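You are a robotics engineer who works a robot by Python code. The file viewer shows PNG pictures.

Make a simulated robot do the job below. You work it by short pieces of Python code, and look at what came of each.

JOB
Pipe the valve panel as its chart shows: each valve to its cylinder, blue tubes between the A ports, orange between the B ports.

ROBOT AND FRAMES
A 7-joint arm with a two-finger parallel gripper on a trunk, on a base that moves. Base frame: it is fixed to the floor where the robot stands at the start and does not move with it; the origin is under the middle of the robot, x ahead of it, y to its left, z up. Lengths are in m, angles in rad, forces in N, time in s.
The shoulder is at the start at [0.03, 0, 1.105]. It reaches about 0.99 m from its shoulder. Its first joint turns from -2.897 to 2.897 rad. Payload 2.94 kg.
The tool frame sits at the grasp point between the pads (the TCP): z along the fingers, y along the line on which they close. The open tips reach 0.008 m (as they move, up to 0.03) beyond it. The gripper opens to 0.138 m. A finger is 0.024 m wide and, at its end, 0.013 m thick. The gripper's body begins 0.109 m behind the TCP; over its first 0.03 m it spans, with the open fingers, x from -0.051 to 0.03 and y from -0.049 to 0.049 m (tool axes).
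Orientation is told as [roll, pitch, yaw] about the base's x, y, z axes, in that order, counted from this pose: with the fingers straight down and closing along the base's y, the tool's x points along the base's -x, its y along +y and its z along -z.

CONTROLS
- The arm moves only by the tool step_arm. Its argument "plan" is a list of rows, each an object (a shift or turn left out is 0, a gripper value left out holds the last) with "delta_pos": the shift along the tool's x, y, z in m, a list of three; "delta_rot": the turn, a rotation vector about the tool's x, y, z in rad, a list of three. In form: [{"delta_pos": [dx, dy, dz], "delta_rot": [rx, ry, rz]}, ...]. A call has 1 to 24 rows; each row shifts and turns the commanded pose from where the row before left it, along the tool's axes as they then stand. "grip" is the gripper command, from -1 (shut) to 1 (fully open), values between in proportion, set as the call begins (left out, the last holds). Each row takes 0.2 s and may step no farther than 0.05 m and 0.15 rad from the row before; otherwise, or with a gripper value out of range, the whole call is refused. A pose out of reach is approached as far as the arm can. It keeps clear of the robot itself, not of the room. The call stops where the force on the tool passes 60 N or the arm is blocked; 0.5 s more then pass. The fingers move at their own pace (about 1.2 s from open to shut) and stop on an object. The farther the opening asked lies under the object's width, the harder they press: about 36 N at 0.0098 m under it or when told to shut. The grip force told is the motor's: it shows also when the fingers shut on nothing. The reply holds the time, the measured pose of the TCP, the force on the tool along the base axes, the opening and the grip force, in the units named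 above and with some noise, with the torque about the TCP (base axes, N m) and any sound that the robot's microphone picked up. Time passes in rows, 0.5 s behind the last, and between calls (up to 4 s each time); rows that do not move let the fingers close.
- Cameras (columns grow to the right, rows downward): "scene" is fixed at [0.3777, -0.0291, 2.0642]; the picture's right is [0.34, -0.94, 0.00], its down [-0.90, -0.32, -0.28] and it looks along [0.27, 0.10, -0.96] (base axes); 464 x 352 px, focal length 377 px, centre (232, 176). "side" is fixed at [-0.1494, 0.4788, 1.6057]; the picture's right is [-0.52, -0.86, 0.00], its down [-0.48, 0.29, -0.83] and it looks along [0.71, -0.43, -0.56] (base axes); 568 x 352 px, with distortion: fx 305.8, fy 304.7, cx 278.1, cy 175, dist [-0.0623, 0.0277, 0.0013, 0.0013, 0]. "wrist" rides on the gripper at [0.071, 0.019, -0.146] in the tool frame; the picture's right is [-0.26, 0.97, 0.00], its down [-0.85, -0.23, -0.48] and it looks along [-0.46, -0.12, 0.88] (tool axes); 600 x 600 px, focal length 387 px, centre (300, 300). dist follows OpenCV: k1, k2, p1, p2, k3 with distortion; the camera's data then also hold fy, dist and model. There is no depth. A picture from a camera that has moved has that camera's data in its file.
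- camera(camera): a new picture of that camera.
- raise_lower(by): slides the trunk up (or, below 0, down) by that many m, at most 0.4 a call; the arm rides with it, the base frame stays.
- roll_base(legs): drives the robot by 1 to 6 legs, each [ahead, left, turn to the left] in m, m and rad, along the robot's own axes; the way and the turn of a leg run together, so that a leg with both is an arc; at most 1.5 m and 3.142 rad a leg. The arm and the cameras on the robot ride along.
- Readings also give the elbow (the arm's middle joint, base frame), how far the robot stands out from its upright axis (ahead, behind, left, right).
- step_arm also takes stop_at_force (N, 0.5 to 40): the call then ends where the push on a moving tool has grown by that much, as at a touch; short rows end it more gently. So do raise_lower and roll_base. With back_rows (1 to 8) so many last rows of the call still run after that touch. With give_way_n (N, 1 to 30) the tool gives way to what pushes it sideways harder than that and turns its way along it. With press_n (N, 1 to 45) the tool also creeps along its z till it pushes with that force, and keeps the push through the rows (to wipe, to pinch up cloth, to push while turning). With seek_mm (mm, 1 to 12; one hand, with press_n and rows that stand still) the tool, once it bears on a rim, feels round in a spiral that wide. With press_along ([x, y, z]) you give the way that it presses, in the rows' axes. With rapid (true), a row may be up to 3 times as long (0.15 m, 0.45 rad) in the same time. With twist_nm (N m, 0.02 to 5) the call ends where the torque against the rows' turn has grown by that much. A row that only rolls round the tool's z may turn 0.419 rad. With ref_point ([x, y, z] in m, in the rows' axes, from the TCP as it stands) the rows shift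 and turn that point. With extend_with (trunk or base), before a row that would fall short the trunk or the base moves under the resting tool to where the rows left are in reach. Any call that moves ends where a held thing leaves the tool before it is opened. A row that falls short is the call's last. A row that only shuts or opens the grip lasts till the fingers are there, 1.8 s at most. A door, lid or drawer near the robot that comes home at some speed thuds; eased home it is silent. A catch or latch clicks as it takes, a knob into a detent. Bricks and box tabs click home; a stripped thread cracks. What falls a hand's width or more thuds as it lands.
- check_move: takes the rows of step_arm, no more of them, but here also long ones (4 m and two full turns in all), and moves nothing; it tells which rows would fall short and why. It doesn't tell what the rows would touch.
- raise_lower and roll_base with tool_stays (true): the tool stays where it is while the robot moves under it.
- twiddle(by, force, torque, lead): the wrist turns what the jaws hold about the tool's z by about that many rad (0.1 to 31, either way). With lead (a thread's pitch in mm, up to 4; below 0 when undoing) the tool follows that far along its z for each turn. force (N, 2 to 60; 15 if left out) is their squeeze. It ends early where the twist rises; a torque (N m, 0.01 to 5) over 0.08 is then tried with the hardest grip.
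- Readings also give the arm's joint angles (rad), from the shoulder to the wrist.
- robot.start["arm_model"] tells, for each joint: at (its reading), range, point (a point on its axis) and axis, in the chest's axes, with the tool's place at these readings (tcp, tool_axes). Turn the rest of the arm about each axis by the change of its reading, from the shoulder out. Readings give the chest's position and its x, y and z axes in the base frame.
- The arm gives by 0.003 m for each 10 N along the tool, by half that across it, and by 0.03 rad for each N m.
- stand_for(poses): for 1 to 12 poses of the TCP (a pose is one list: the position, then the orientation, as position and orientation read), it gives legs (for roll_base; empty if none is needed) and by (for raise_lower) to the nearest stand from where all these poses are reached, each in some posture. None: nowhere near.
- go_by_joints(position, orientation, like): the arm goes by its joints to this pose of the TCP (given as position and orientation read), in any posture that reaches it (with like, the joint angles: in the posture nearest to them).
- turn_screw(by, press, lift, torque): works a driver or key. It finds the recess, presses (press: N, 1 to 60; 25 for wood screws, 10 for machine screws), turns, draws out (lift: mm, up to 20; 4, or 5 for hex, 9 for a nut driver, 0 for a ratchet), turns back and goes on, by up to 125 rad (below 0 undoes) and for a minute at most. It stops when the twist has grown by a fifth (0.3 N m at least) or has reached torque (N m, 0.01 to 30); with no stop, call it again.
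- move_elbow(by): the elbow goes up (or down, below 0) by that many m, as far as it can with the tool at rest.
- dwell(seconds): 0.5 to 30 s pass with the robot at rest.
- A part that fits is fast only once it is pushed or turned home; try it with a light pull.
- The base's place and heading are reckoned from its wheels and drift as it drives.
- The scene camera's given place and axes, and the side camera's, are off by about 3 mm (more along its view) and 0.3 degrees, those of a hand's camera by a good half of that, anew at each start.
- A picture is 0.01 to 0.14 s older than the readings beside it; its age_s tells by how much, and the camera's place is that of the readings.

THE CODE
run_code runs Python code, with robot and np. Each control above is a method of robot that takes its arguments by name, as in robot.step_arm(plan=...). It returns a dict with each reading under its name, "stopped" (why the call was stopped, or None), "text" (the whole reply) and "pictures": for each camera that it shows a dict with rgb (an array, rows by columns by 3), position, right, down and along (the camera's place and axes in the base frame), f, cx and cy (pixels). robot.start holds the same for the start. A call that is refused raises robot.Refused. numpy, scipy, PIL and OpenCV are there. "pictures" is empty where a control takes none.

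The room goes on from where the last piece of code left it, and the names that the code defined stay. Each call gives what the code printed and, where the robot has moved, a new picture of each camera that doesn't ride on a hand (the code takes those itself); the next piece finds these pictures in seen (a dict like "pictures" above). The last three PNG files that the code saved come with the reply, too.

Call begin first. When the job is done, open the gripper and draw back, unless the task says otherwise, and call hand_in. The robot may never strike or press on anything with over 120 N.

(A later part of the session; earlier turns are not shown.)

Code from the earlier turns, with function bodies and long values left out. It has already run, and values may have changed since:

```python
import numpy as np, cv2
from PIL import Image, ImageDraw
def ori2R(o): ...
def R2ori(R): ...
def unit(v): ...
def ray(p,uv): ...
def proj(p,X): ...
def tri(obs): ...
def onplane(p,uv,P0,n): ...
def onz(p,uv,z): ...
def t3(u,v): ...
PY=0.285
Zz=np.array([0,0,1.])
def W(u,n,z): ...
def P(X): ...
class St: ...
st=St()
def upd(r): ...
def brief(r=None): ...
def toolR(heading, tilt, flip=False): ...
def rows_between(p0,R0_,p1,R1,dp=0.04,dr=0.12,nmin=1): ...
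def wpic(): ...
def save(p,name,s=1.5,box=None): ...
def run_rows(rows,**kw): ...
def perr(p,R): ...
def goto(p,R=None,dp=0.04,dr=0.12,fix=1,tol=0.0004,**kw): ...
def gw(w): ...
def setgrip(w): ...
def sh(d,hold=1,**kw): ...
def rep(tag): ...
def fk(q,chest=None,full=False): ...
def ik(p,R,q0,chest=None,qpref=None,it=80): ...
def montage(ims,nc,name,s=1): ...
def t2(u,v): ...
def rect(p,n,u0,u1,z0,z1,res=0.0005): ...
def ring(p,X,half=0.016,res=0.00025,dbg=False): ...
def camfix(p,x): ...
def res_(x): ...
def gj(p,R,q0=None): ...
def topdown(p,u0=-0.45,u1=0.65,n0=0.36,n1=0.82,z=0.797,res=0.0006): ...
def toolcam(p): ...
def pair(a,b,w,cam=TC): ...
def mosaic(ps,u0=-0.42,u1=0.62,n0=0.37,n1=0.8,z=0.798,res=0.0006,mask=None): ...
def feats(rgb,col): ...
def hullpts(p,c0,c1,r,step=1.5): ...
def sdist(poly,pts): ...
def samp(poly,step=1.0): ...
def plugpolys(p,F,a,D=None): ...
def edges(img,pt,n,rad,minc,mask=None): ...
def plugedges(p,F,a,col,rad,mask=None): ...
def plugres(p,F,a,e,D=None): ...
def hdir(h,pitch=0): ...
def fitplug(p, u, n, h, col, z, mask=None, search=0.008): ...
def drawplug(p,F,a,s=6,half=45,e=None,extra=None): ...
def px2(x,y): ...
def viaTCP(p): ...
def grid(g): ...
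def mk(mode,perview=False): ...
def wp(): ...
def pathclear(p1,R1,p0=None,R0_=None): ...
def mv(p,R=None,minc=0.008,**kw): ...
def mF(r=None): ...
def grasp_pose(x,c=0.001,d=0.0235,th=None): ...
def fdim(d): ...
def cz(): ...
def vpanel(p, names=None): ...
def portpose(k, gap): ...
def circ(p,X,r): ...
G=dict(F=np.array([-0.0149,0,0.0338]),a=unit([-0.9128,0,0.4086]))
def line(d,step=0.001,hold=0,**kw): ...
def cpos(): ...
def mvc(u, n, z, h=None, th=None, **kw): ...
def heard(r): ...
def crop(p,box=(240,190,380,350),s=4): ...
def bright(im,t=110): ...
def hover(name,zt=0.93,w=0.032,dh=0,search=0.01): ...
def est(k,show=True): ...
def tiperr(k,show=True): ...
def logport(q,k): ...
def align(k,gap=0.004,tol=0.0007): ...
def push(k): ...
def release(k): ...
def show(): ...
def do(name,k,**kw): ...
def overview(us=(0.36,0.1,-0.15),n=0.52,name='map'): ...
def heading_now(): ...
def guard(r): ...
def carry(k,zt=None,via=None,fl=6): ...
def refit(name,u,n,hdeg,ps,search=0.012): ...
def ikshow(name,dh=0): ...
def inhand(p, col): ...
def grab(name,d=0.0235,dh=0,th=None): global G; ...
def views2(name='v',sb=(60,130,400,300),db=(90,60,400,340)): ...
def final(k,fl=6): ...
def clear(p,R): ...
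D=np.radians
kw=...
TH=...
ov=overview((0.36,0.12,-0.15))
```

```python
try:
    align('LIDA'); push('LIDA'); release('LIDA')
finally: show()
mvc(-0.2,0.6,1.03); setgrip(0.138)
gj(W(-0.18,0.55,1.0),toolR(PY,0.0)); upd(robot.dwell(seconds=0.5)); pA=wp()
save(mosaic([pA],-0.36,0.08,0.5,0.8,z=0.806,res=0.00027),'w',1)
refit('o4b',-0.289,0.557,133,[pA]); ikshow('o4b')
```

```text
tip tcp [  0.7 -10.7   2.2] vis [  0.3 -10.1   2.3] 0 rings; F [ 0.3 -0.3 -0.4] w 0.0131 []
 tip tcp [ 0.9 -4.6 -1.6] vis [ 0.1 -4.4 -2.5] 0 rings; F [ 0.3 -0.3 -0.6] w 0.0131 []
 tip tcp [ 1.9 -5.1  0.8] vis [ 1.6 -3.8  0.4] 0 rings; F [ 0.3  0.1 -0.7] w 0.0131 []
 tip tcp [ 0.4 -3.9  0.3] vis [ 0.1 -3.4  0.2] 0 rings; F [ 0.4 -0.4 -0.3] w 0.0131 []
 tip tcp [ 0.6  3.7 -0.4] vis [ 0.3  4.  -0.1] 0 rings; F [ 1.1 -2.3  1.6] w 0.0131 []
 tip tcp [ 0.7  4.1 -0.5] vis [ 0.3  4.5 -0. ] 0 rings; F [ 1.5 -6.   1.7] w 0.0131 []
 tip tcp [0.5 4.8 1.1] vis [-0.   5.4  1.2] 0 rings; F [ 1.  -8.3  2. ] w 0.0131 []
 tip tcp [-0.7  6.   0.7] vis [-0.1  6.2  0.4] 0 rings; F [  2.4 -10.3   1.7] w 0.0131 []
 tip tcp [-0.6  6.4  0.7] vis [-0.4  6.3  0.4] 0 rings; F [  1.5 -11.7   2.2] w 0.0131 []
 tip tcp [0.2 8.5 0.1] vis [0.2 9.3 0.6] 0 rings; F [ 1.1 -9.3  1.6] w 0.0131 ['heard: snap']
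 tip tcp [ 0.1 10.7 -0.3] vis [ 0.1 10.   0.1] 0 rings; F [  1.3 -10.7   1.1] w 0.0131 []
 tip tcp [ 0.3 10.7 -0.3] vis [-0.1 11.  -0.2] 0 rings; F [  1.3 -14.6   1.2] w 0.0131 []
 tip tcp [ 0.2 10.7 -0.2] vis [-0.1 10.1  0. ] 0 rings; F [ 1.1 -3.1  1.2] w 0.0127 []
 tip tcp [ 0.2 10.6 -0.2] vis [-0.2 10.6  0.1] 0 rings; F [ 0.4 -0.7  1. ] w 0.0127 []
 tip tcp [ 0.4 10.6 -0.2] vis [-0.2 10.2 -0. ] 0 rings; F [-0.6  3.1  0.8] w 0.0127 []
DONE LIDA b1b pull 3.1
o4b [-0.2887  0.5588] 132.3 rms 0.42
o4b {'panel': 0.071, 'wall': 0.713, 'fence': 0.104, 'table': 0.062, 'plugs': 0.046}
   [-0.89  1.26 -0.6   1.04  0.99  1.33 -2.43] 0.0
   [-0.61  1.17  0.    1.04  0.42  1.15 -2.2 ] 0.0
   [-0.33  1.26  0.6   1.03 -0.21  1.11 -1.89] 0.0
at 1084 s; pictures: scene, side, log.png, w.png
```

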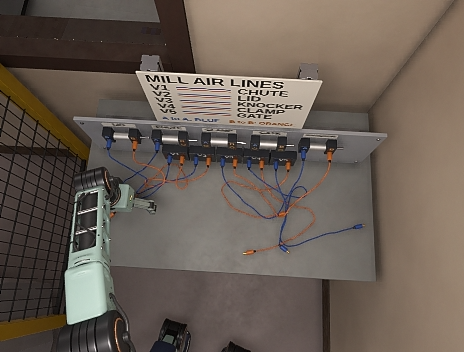

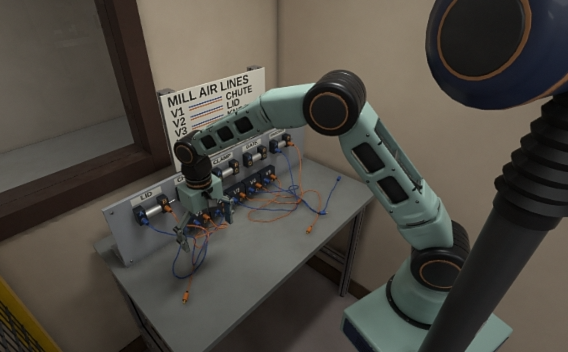

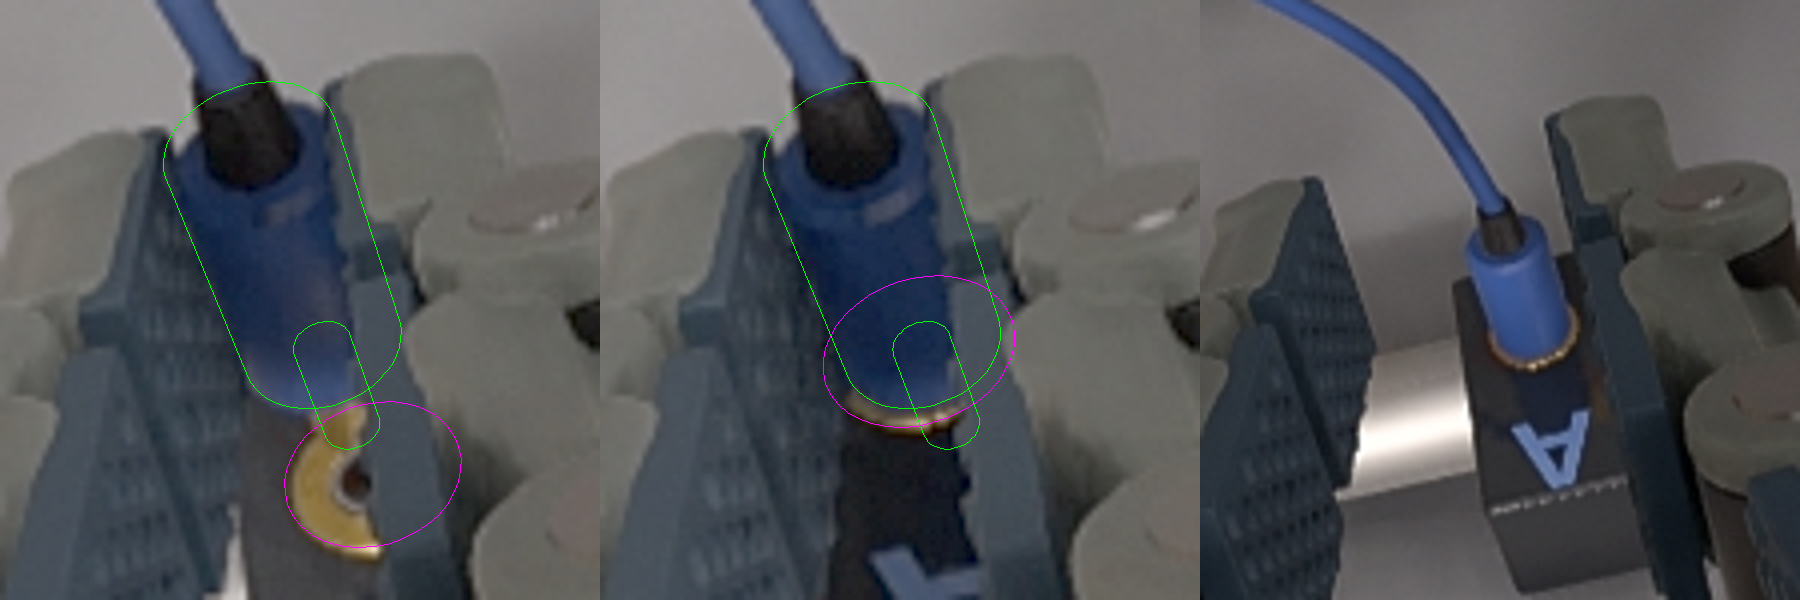

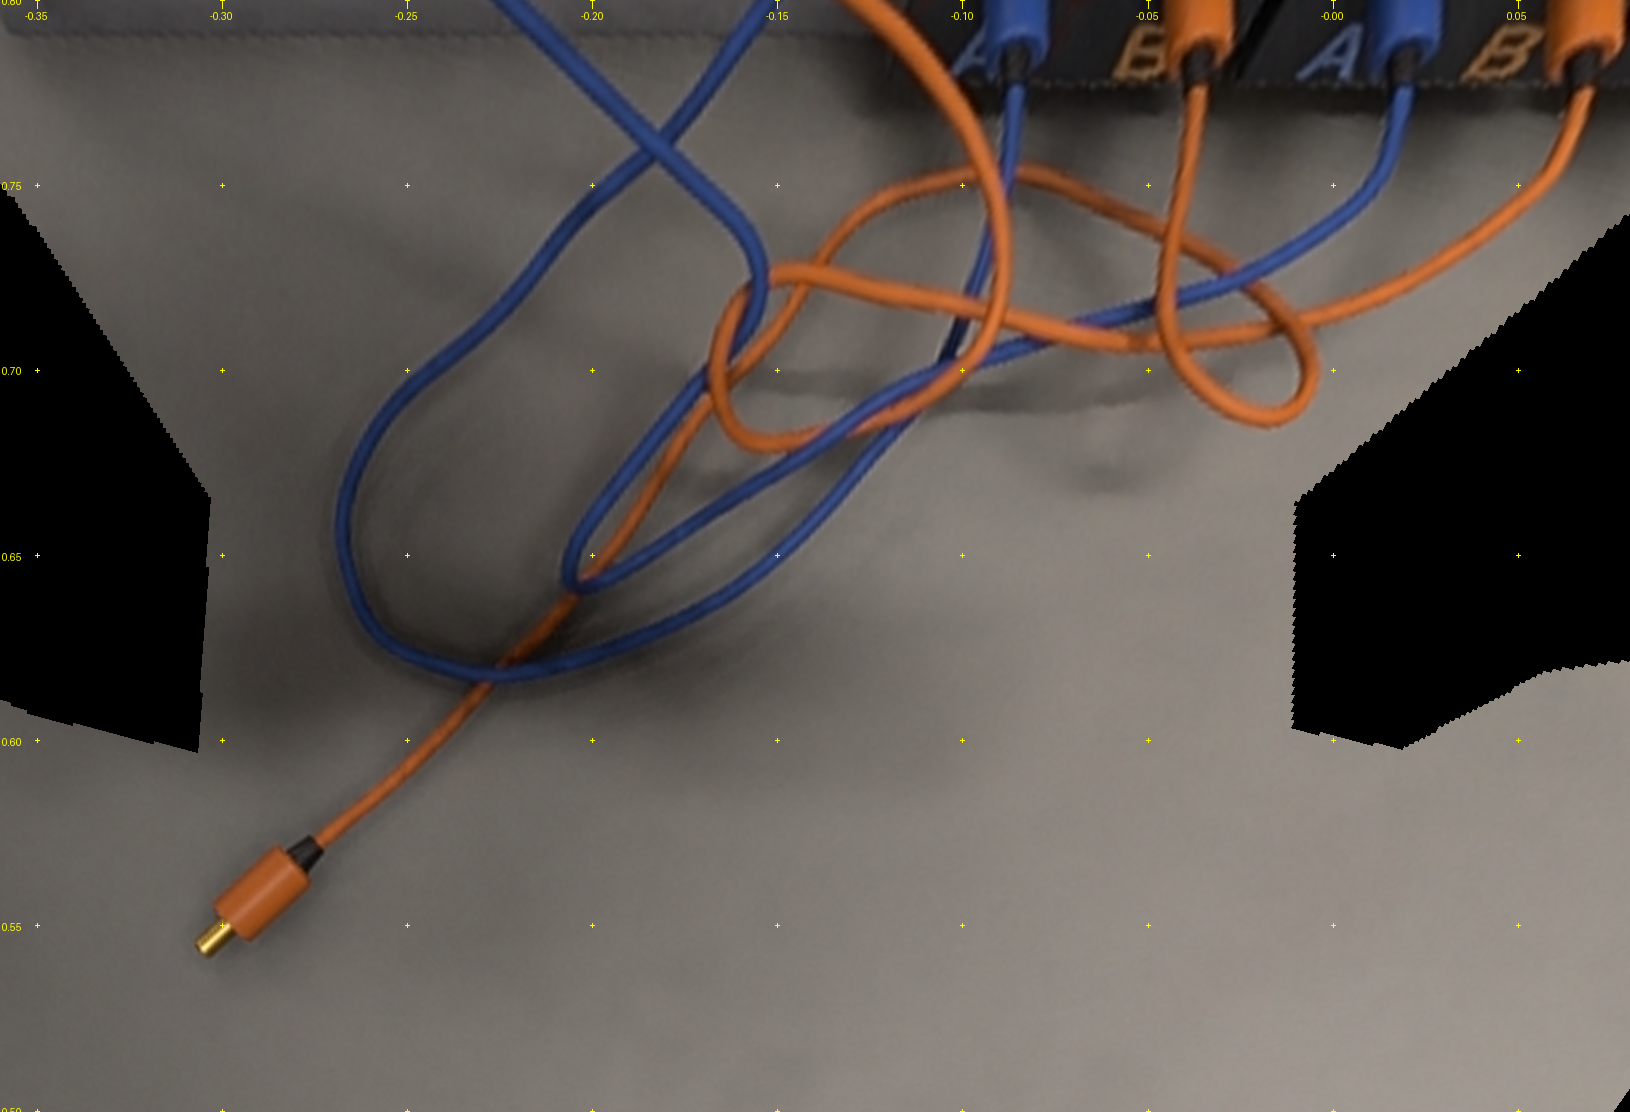

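```python
TH=0.32; ikshow('o4b')
try:
    hover('o4b',zt=0.97); grab('o4b',d=0.0245)
    guard(mvc(-0.18,0.52,0.835,D(120),**kw)); guard(mvc(-0.06,0.53,0.87,D(95),**kw)); guard(mvc(-0.03,0.59,0.97,D(45),**kw)); guard(mvc(-0.04,0.64,0.99,D(0),**kw))
    final('CHUTEB',5)
finally: show()
views2()
```

```text
o4b {'panel': 0.083, 'wall': 0.726, 'fence': 0.091, 'table': 0.065, 'plugs': 0.055}
   [-0.95  1.21 -0.6   1.11  0.93  1.23 -2.4 ] 0.0
   [-0.65  1.12  0.    1.11  0.34  1.05 -2.14] 0.0
   [-0.35  1.21  0.6   1.11 -0.3   1.05 -1.79] 0.0
clear at grasp {'panel': 0.083, 'wall': 0.726, 'fence': 0.091, 'table': 0.065, 'plugs': 0.055} hover {'panel': 0.083, 'wall': 0.726, 'fence': 0.091, 'table': 0.1, 'plugs': 0.059}
hover fit [-0.2894  0.5601  2.3107] moved [-0.7  1.3  0.1] rms 0.36 94 22 q [-0.353  1.131  0.579  1.143 -0.25   1.073 -1.805]
  along -1.2 side 1.1 height 9.2 yaw -0.1 F [-0.1  0.  -0.1]
  along 1.0 side 0.6 height 2.1 yaw -0.2 F [-0.2 -0.5  2.9]
  along 0.9 side 0.4 height 2.2 yaw 0.1 F [1.3 1.2 2.6]
  along 0.5 side 0.4 height 2.4 yaw -0.1 F [1.1 1.  2.6]
  along 0.4 side 0.2 height 2.4 yaw 0.1 F [-0.2 -0.1 -0.4]
  along 0.5 side 0.3 height 2.3 yaw -0.0 F [ 0.1 -0.4  2. ]
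held 0.0128 0.0128 [-0.013   0.      0.0321] [-0.9476  0.      0.3193] slide 1.0 mm (score 45)
at CHUTEB q [-0.405  0.784 -0.061  1.246  0.016  0.789  0.075] {'panel': 0.049, 'wall': 0.59, 'fence': 0.326, 'table': 0.236, 'plugs': 0.057} F [0.  0.2 0. ]
at 1126 s; pictures: scene, side, log.png, v1.png, v2.png
```

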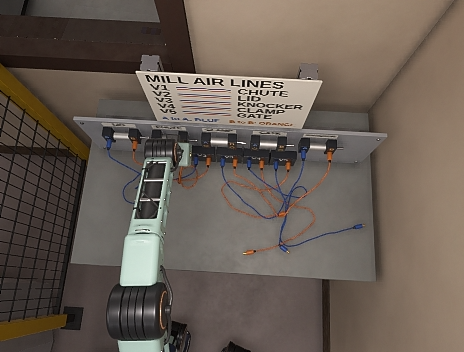

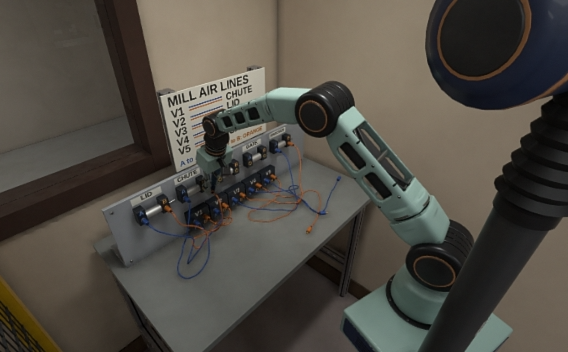

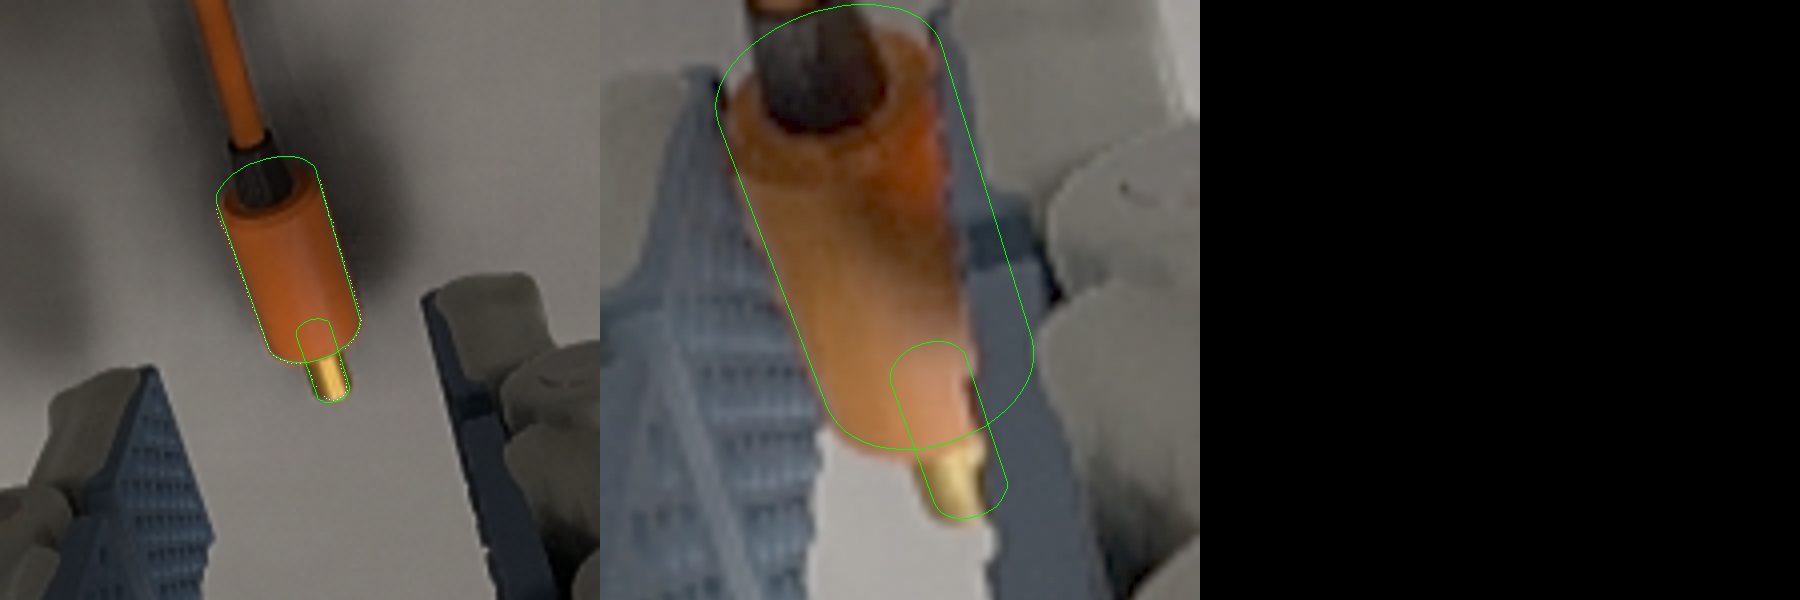

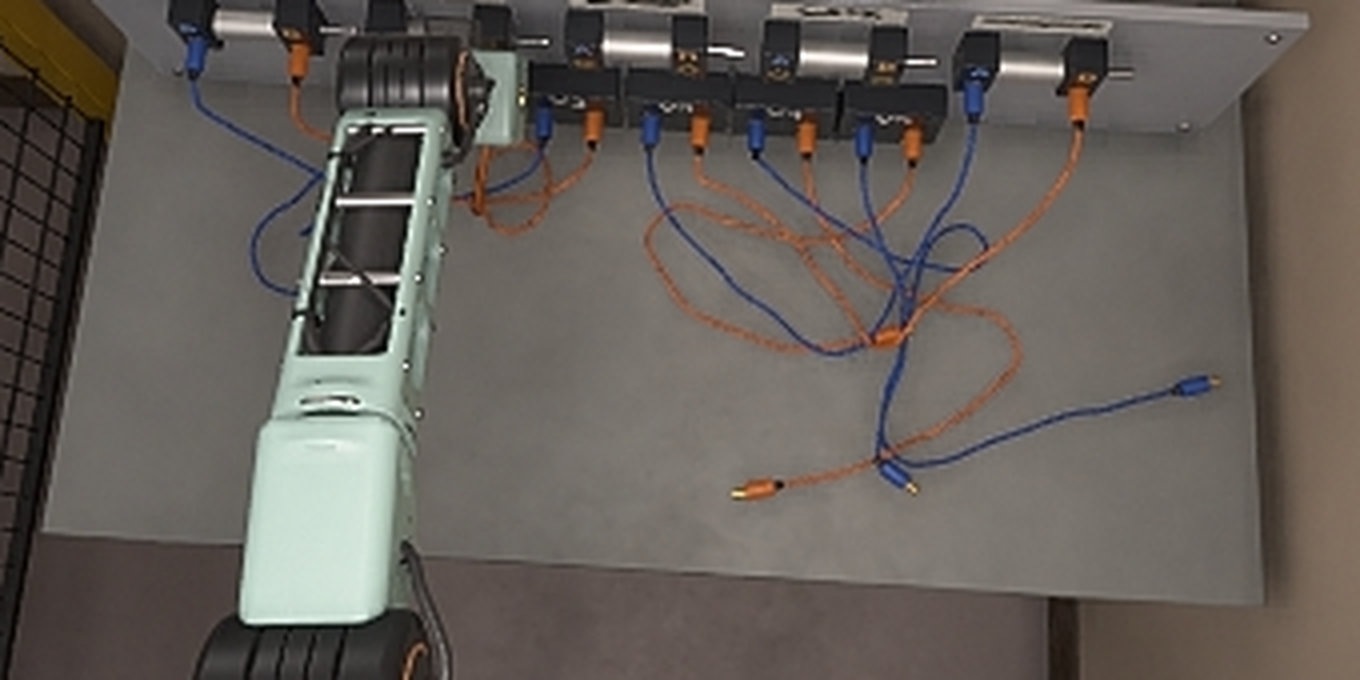

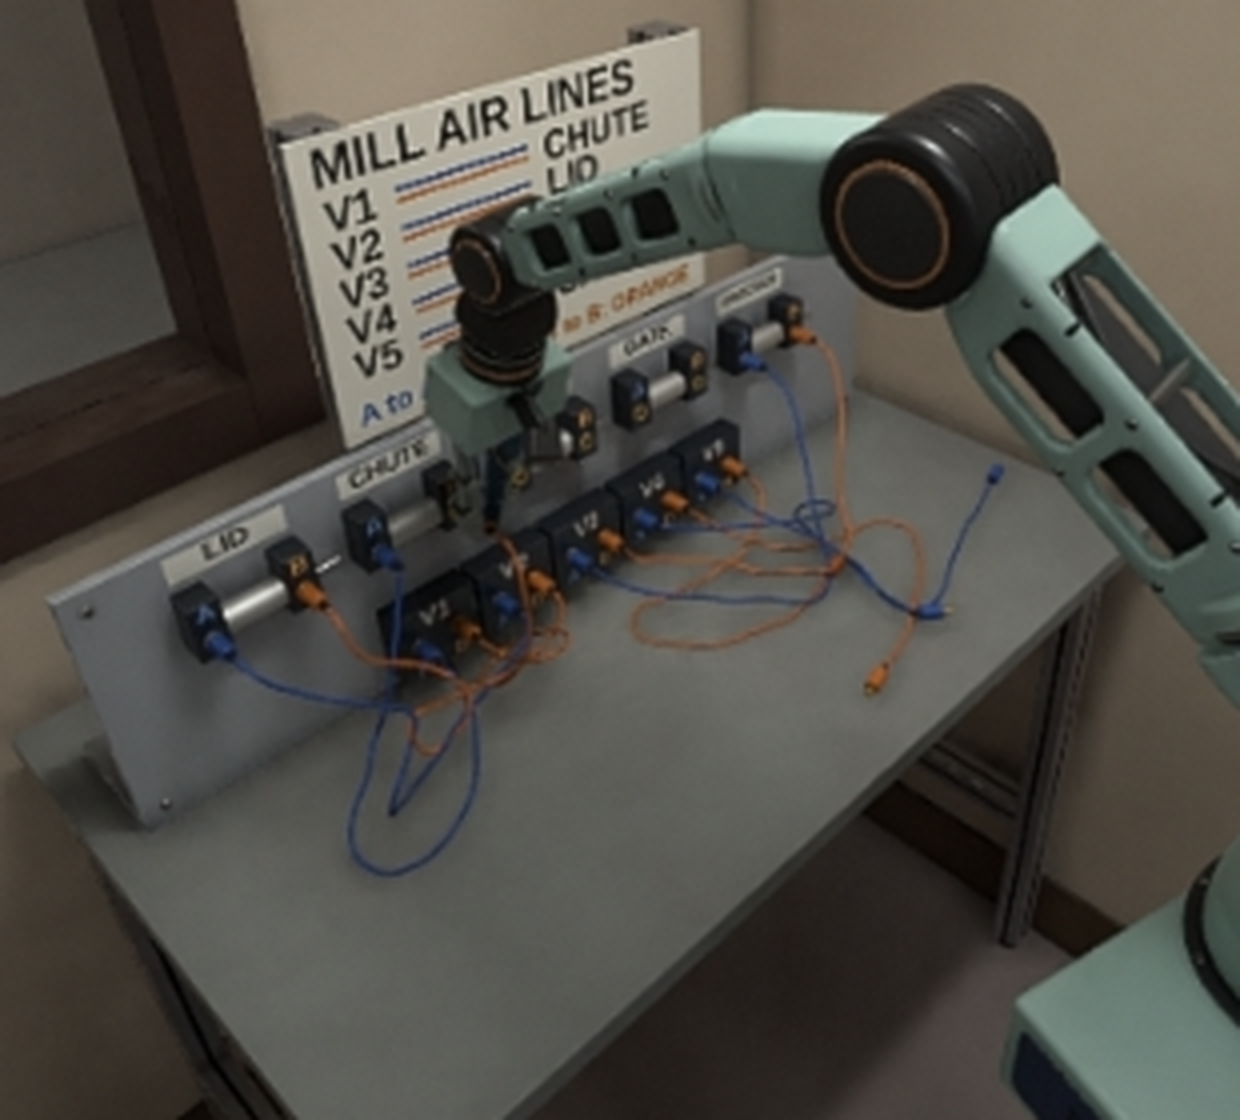

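```python
G['F']=G['F']+0.001*np.array([-G['a'][2],0,G['a'][0]])
try:
    align('CHUTEB'); push('CHUTEB'); release('CHUTEB')
finally: show(); TH=0.42
mvc(0.0,0.6,1.03); setgrip(0.138)
mv(W(0.25,0.55,1.0),toolR(PY,0.0)); upd(robot.dwell(seconds=0.5)); pA=wp()
mv(W(0.38,0.55,1.0),toolR(PY,-0.1)); upd(robot.dwell(seconds=0.5)); pB=wp()
save(mosaic([pA],0.04,0.46,0.43,0.8,z=0.806,res=0.0003),'w',1)
save(mosaic([pB],0.18,0.6,0.43,0.8,z=0.806,res=0.0003),'w2',1)
```

```text
tip tcp [  0.1 -10.2   2. ] vis [-0.2 -9.   1.8] 1 rings; F [0.  0.2 0. ] w 0.0132 []
 tip tcp [-0.3 -3.8  0.1] vis [-0.7 -3.3  0.2] 2 rings; F [-0.4 -0.1 -0.2] w 0.0132 []
 tip tcp [-0.3 -4.3  0.8] vis [ 0.3 -3.4  0.2] 2 rings; F [-0.   0.2  0.1] w 0.0132 []
 tip tcp [0.3 5.6 0.1] vis [-0.1  6.2 -0.2] 2 rings; F [-0.6 -3.9 -1.4] w 0.0132 []
 tip tcp [-0.6  6.4  0.4] vis [ 0.1  7.2 -0.5] 2 rings; F [ 0.  -6.2 -1.2] w 0.013 []
 tip tcp [ 0.2  7.3 -0.2] vis [ 0.1  8.  -0.6] 2 rings; F [ 0.6 -8.2  0.4] w 0.013 []
 tip tcp [ 0.4  8.1 -0.3] vis [ 0.2  8.7 -0.6] 2 rings; F [  0.3 -10.3   0.4] w 0.013 []
 tip tcp [ 0.6 11.2  0. ] vis [-0.  10.8 -0.5] 2 rings; F [ 0.7 -9.9 -1.2] w 0.013 []
 tip tcp [ 0.  12.1  0.1] vis [-0.1 12.6 -0.3] 2 rings; F [ 0.5 -9.9 -1.2] w 0.013 ['heard: snap']
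 tip tcp [ 0.  12.1  0. ] vis [ 0.2 13.1 -0.8] 2 rings; F [ -0.3 -14.8   0.4] w 0.013 []
 tip tcp [ 0.1 12.1  0.2] vis [ 0.  12.8 -0.3] 2 rings; F [-0.1 -2.8 -2.2] w 0.013 []
 tip tcp [ 0.1 12.1  0.2] vis [ 0.1 13.  -0.5] 2 rings; F [ 0.1 -0.7 -2.5] w 0.013 []
 tip tcp [ 0.2 12.1  0.3] vis [ 0.  12.8 -0.3] 2 rings; F [-0.1  3.4 -2.7] w 0.013 []
DONE CHUTEB o4b pull 3.4
at 1152 s; pictures: scene, side, log.png, w.png, w2.png
```

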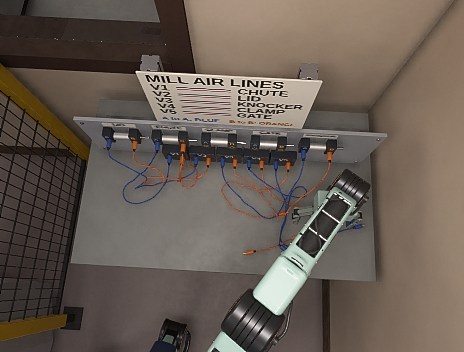

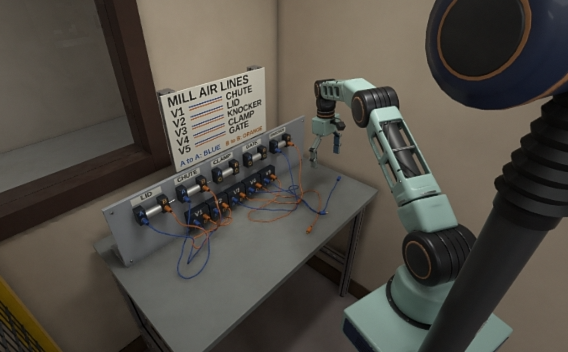

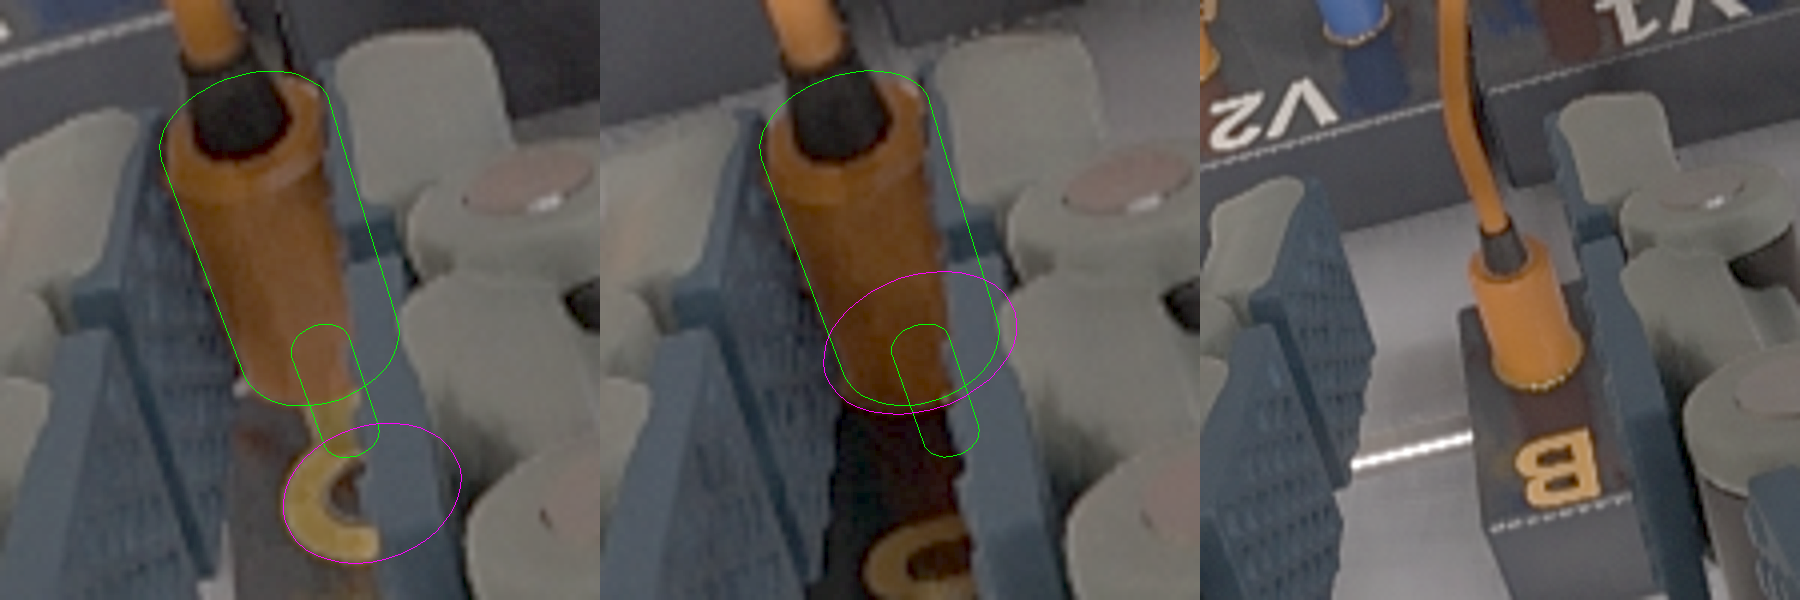

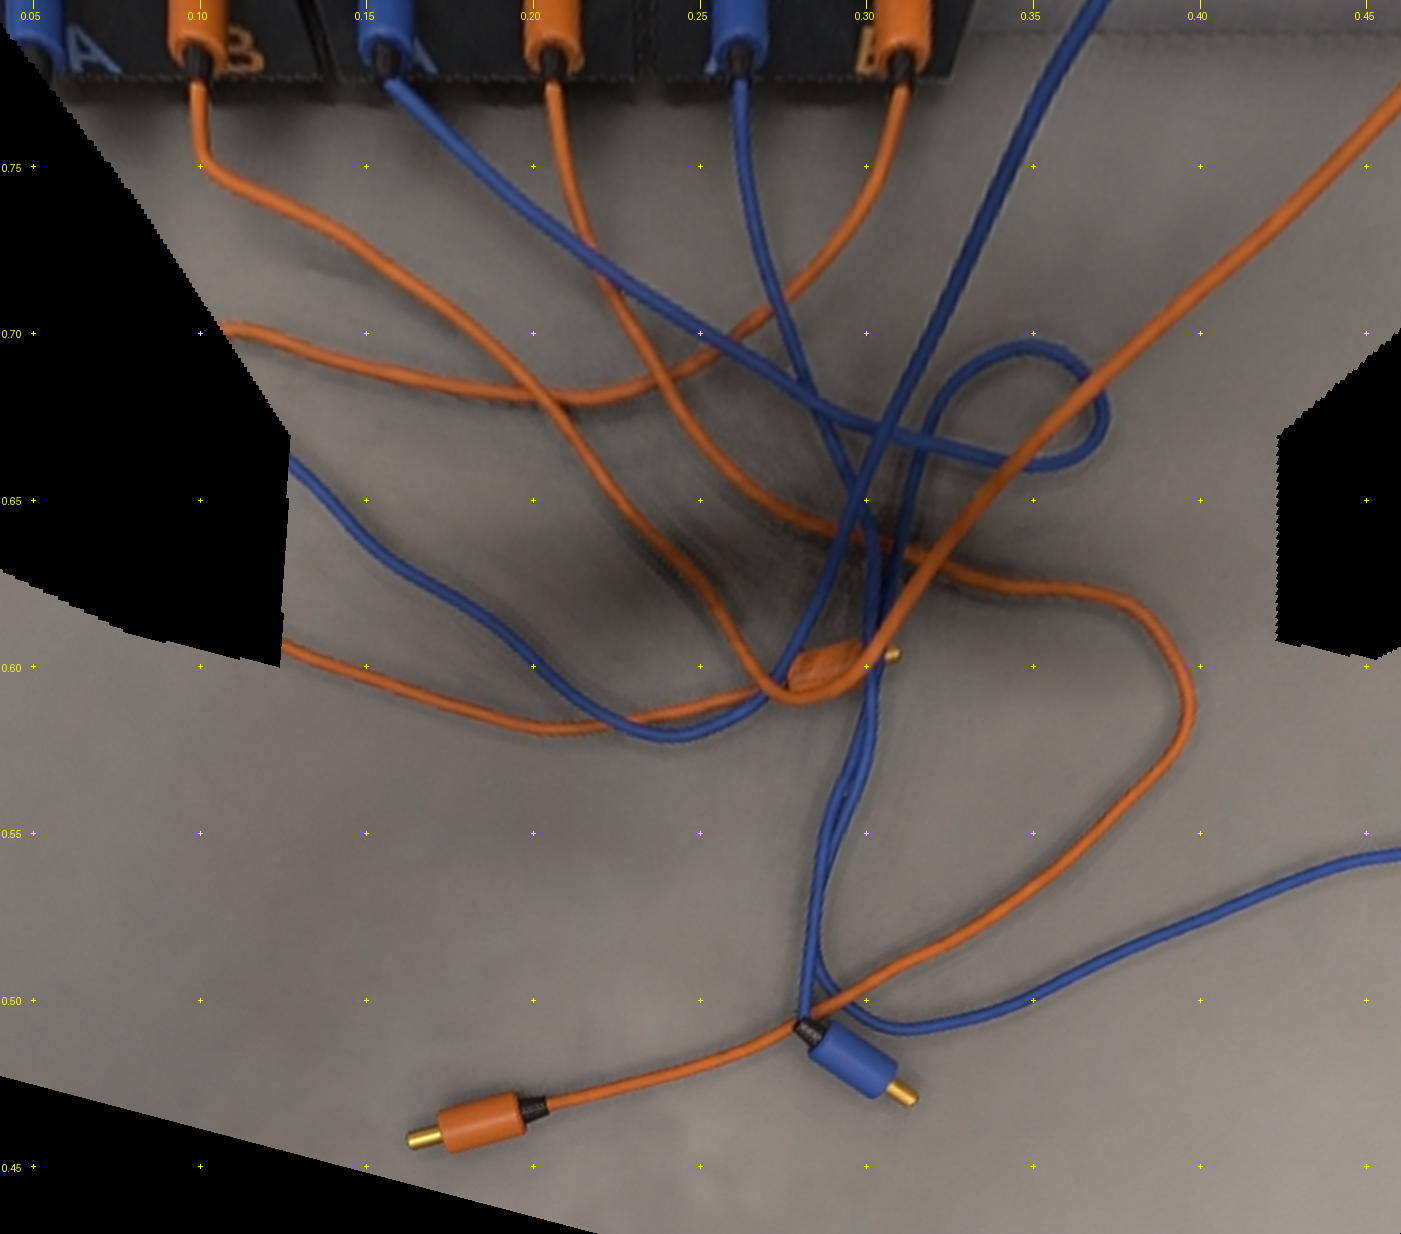

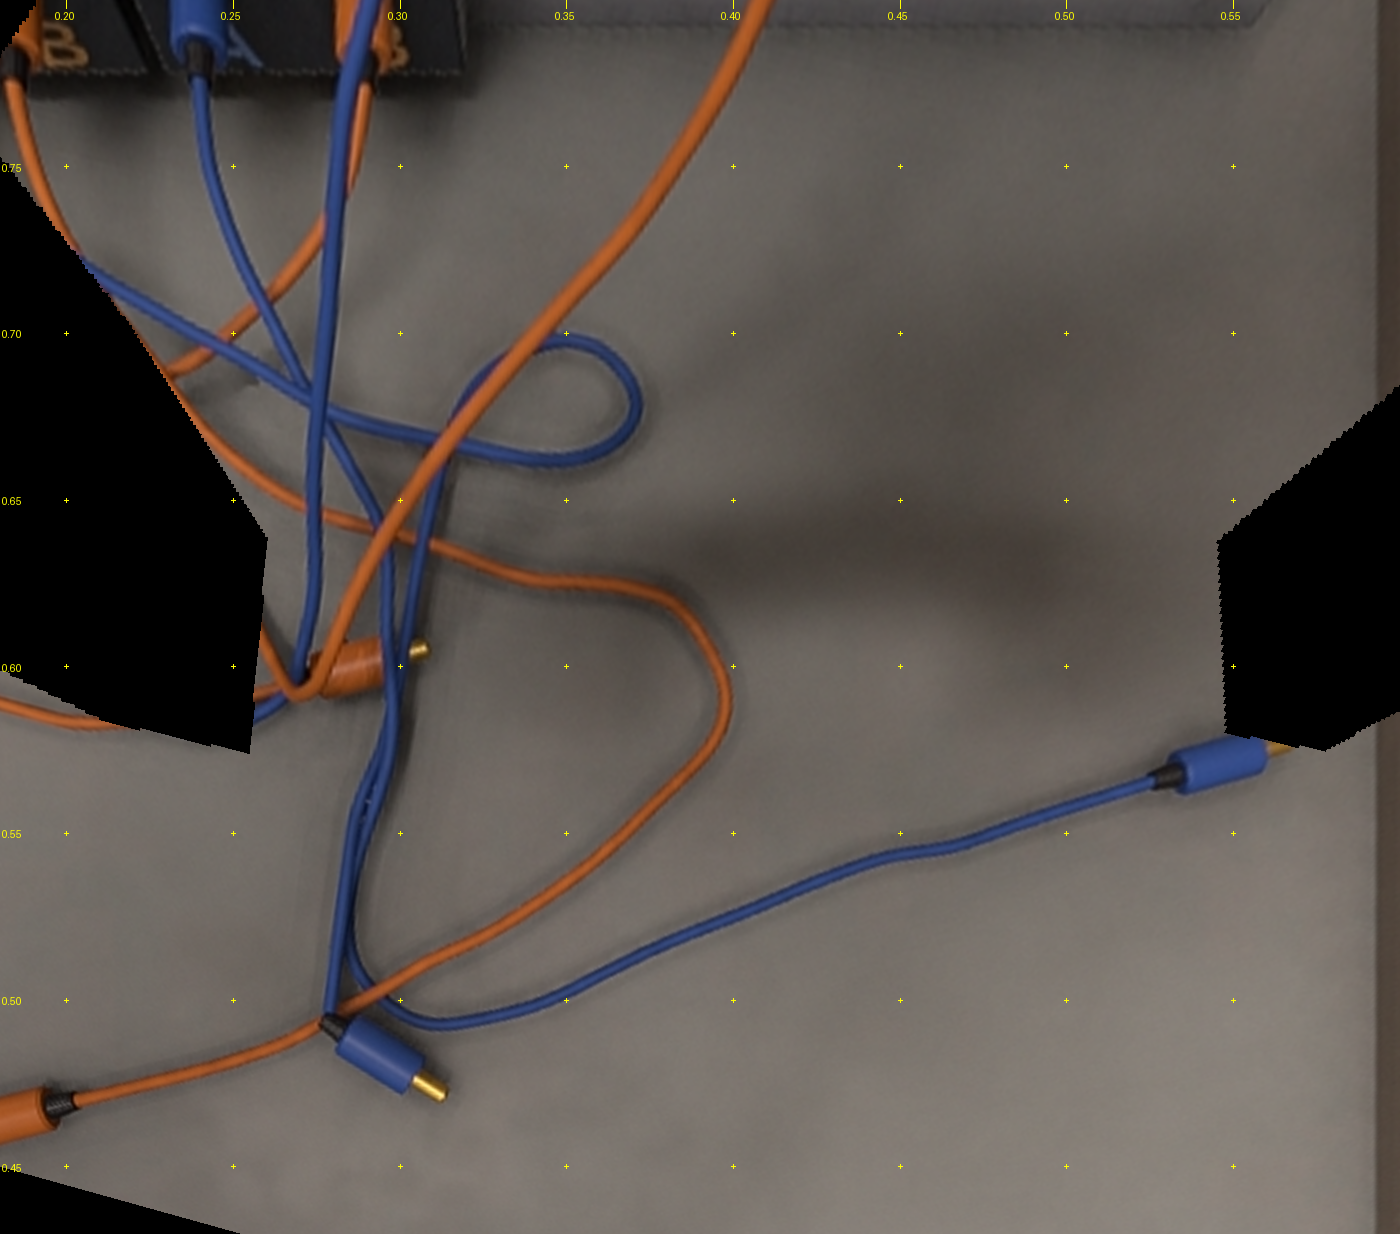

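```python
hh=D(-105); th=0.03
mvc(0.22,0.56,0.97,D(-50),th); setgrip(0.022)
pin=np.array([0.162,0.593]); C=W(*pin,0.83)-hdir(hh)*0.012; c=P(C)
mvc(c[0],c[1],0.9,hh,th); mvc(c[0],c[1],0.825,hh,th,dp=0.015); upd(robot.dwell(seconds=0.5)); p=wp(); brief()
im=Image.fromarray(mosaic([p],0.08,0.26,0.53,0.66,z=0.802,res=0.00015,mask=np.zeros((600,600),np.uint8))); dr=ImageDraw.Draw(im)
for sy in (-1,1):
    Q=P(np.array([p['cp']+p['cR']@np.array([x,sy*y,0.028]) for x,y in ((0.012,0.011),(-0.012,0.011),(-0.012,0.024),(0.012,0.024),(0.012,0.011))]))
    dr.line([((q[0]-0.08)/0.00015,(0.66-q[1])/0.00015) for q in Q],fill=(0,255,0))
im.save('w.png')
```

```text
t 1159.7 P [0.162  0.5931 0.8535] ori [0.001, -0.029, -1.544] F [-0.   0.9 -0.7] w 0.0223 gf 0.1 q [-0.3, 0.972, -0.429, 1.405, 0.433, 0.855, 1.299] stop None ['mean force: [0.5, 0.08, 0.12]']
at 1160 s; pictures: scene, side, w.png
```

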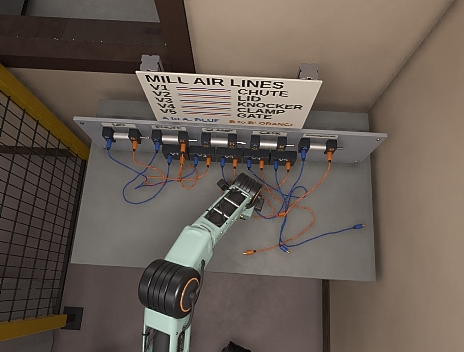

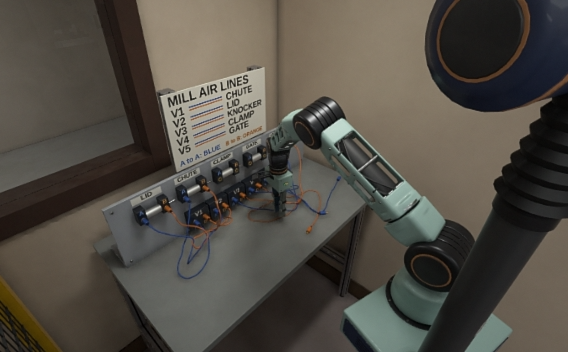

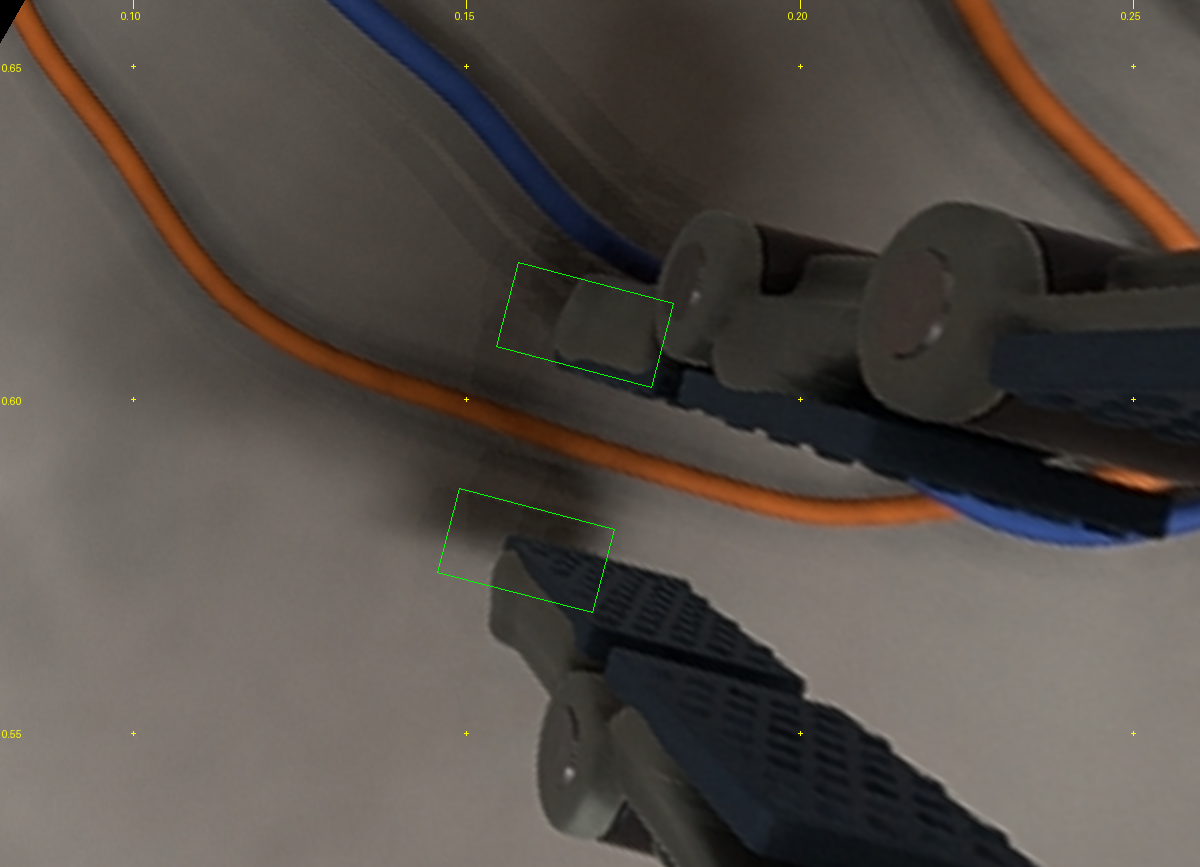

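```python
setgrip(0.015)
line(W(-0.003,0.001,-0.018),0.003,1); print(cpos(),mF())
r=line(W(0,0,-0.012),0.001,0,stop_at_force=3); upd(robot.dwell(seconds=0.5)); print(r['stopped'],cpos(),mF())
pa=wp()
setgrip(0.008); setgrip(0.001); upd(robot.dwell(seconds=0.5)); brief(); pb=wp()
line(Zz*0.008,0.002,2); brief(); pc=wp()
montage([bright(crop(q,(225,150,375,330))) for q in (pa,pb,pc)],3,'w')
```

```text
[0.1491 0.5993 0.8077] [-0.2763 -0.2317  0.9   ]
stopped in row 8: the force on the tool changed by as much as was asked; the commanded pose now lies on the row's line, as far along as the tool got [0.1485 0.5984 0.8012] [-0.2991  0.046   0.5   ]
t 1166.4 P [0.1593 0.5955 0.8299] ori [0.001, -0.029, -1.544] F [-0.5 -0.1  1.8] w 0.0006 gf 36.4 q [-0.297, 1.016, -0.414, 1.396, 0.445, 0.82, 1.3] stop None ['mean force: [-0.07, 0.22, 0.9]']
t 1167.6 P [0.1608 0.5945 0.8377] ori [0.001, -0.029, -1.544] F [ 0.1  0.3 -0.7] w 0.0006 gf 35.9 q [-0.298, 1.0, -0.419, 1.4, 0.44, 0.833, 1.3] stop None ['mean force: [0.13, 0.49, 0.14]', "joints allow a turn about the tool's z of: [2.094, -5.236]"]
at 1168 s; pictures: scene, side, w.png
```

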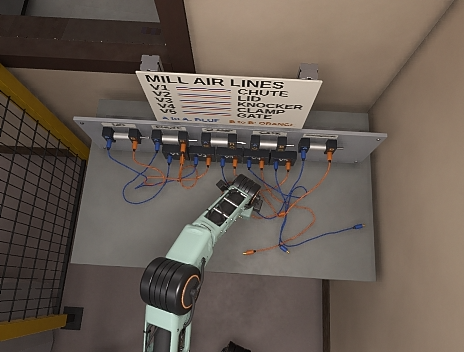

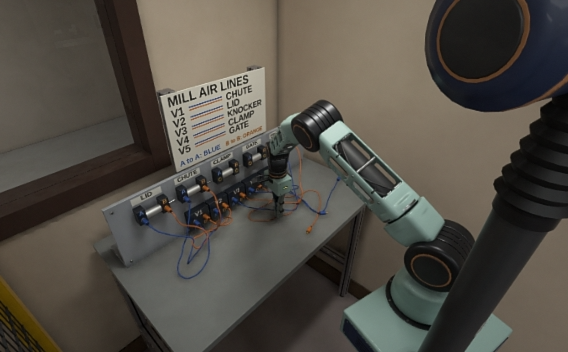

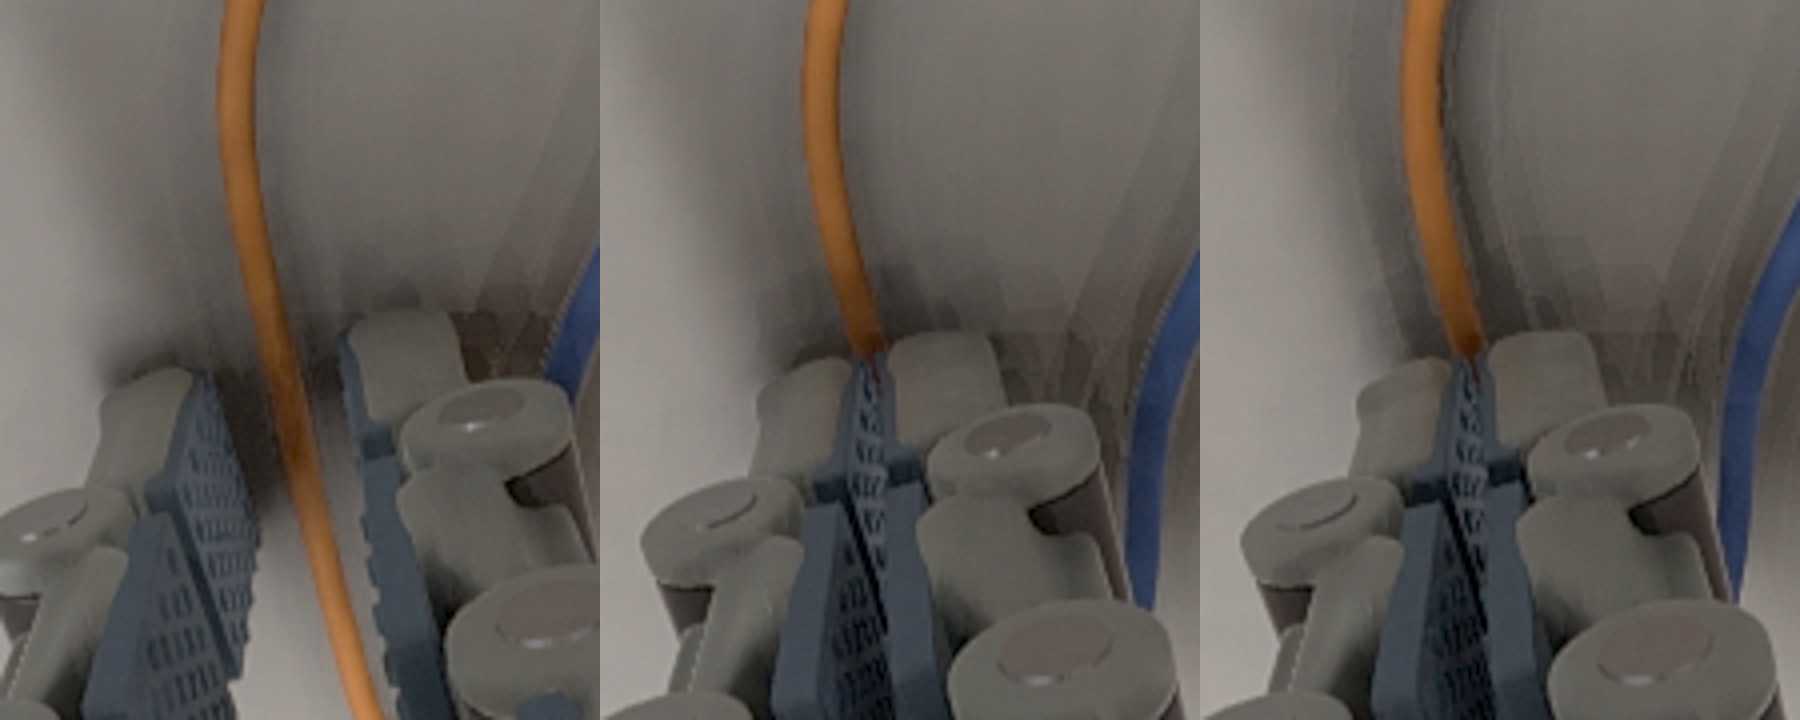

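```python
kw4=dict(dp=0.01,stop_at_force=4)
guard(mvc(0.09,0.575,0.809,D(-85),th,**kw4)); a1=robot.camera(camera='side')['pictures']['side']
guard(mvc(0.02,0.51,0.809,D(-65),th,**kw4)); a2=robot.camera(camera='side')['pictures']['side']; p=wp(); print(st.q)
montage([crop(a,(200,160,350,280),6) for a in (a1,a2)],2,'w'); save(p,'w2',2)
```

```text
[-0.449  0.771 -0.246  1.841  0.279  0.548  0.88 ]
at 1175 s; pictures: scene, side, w.png, w2.png
```

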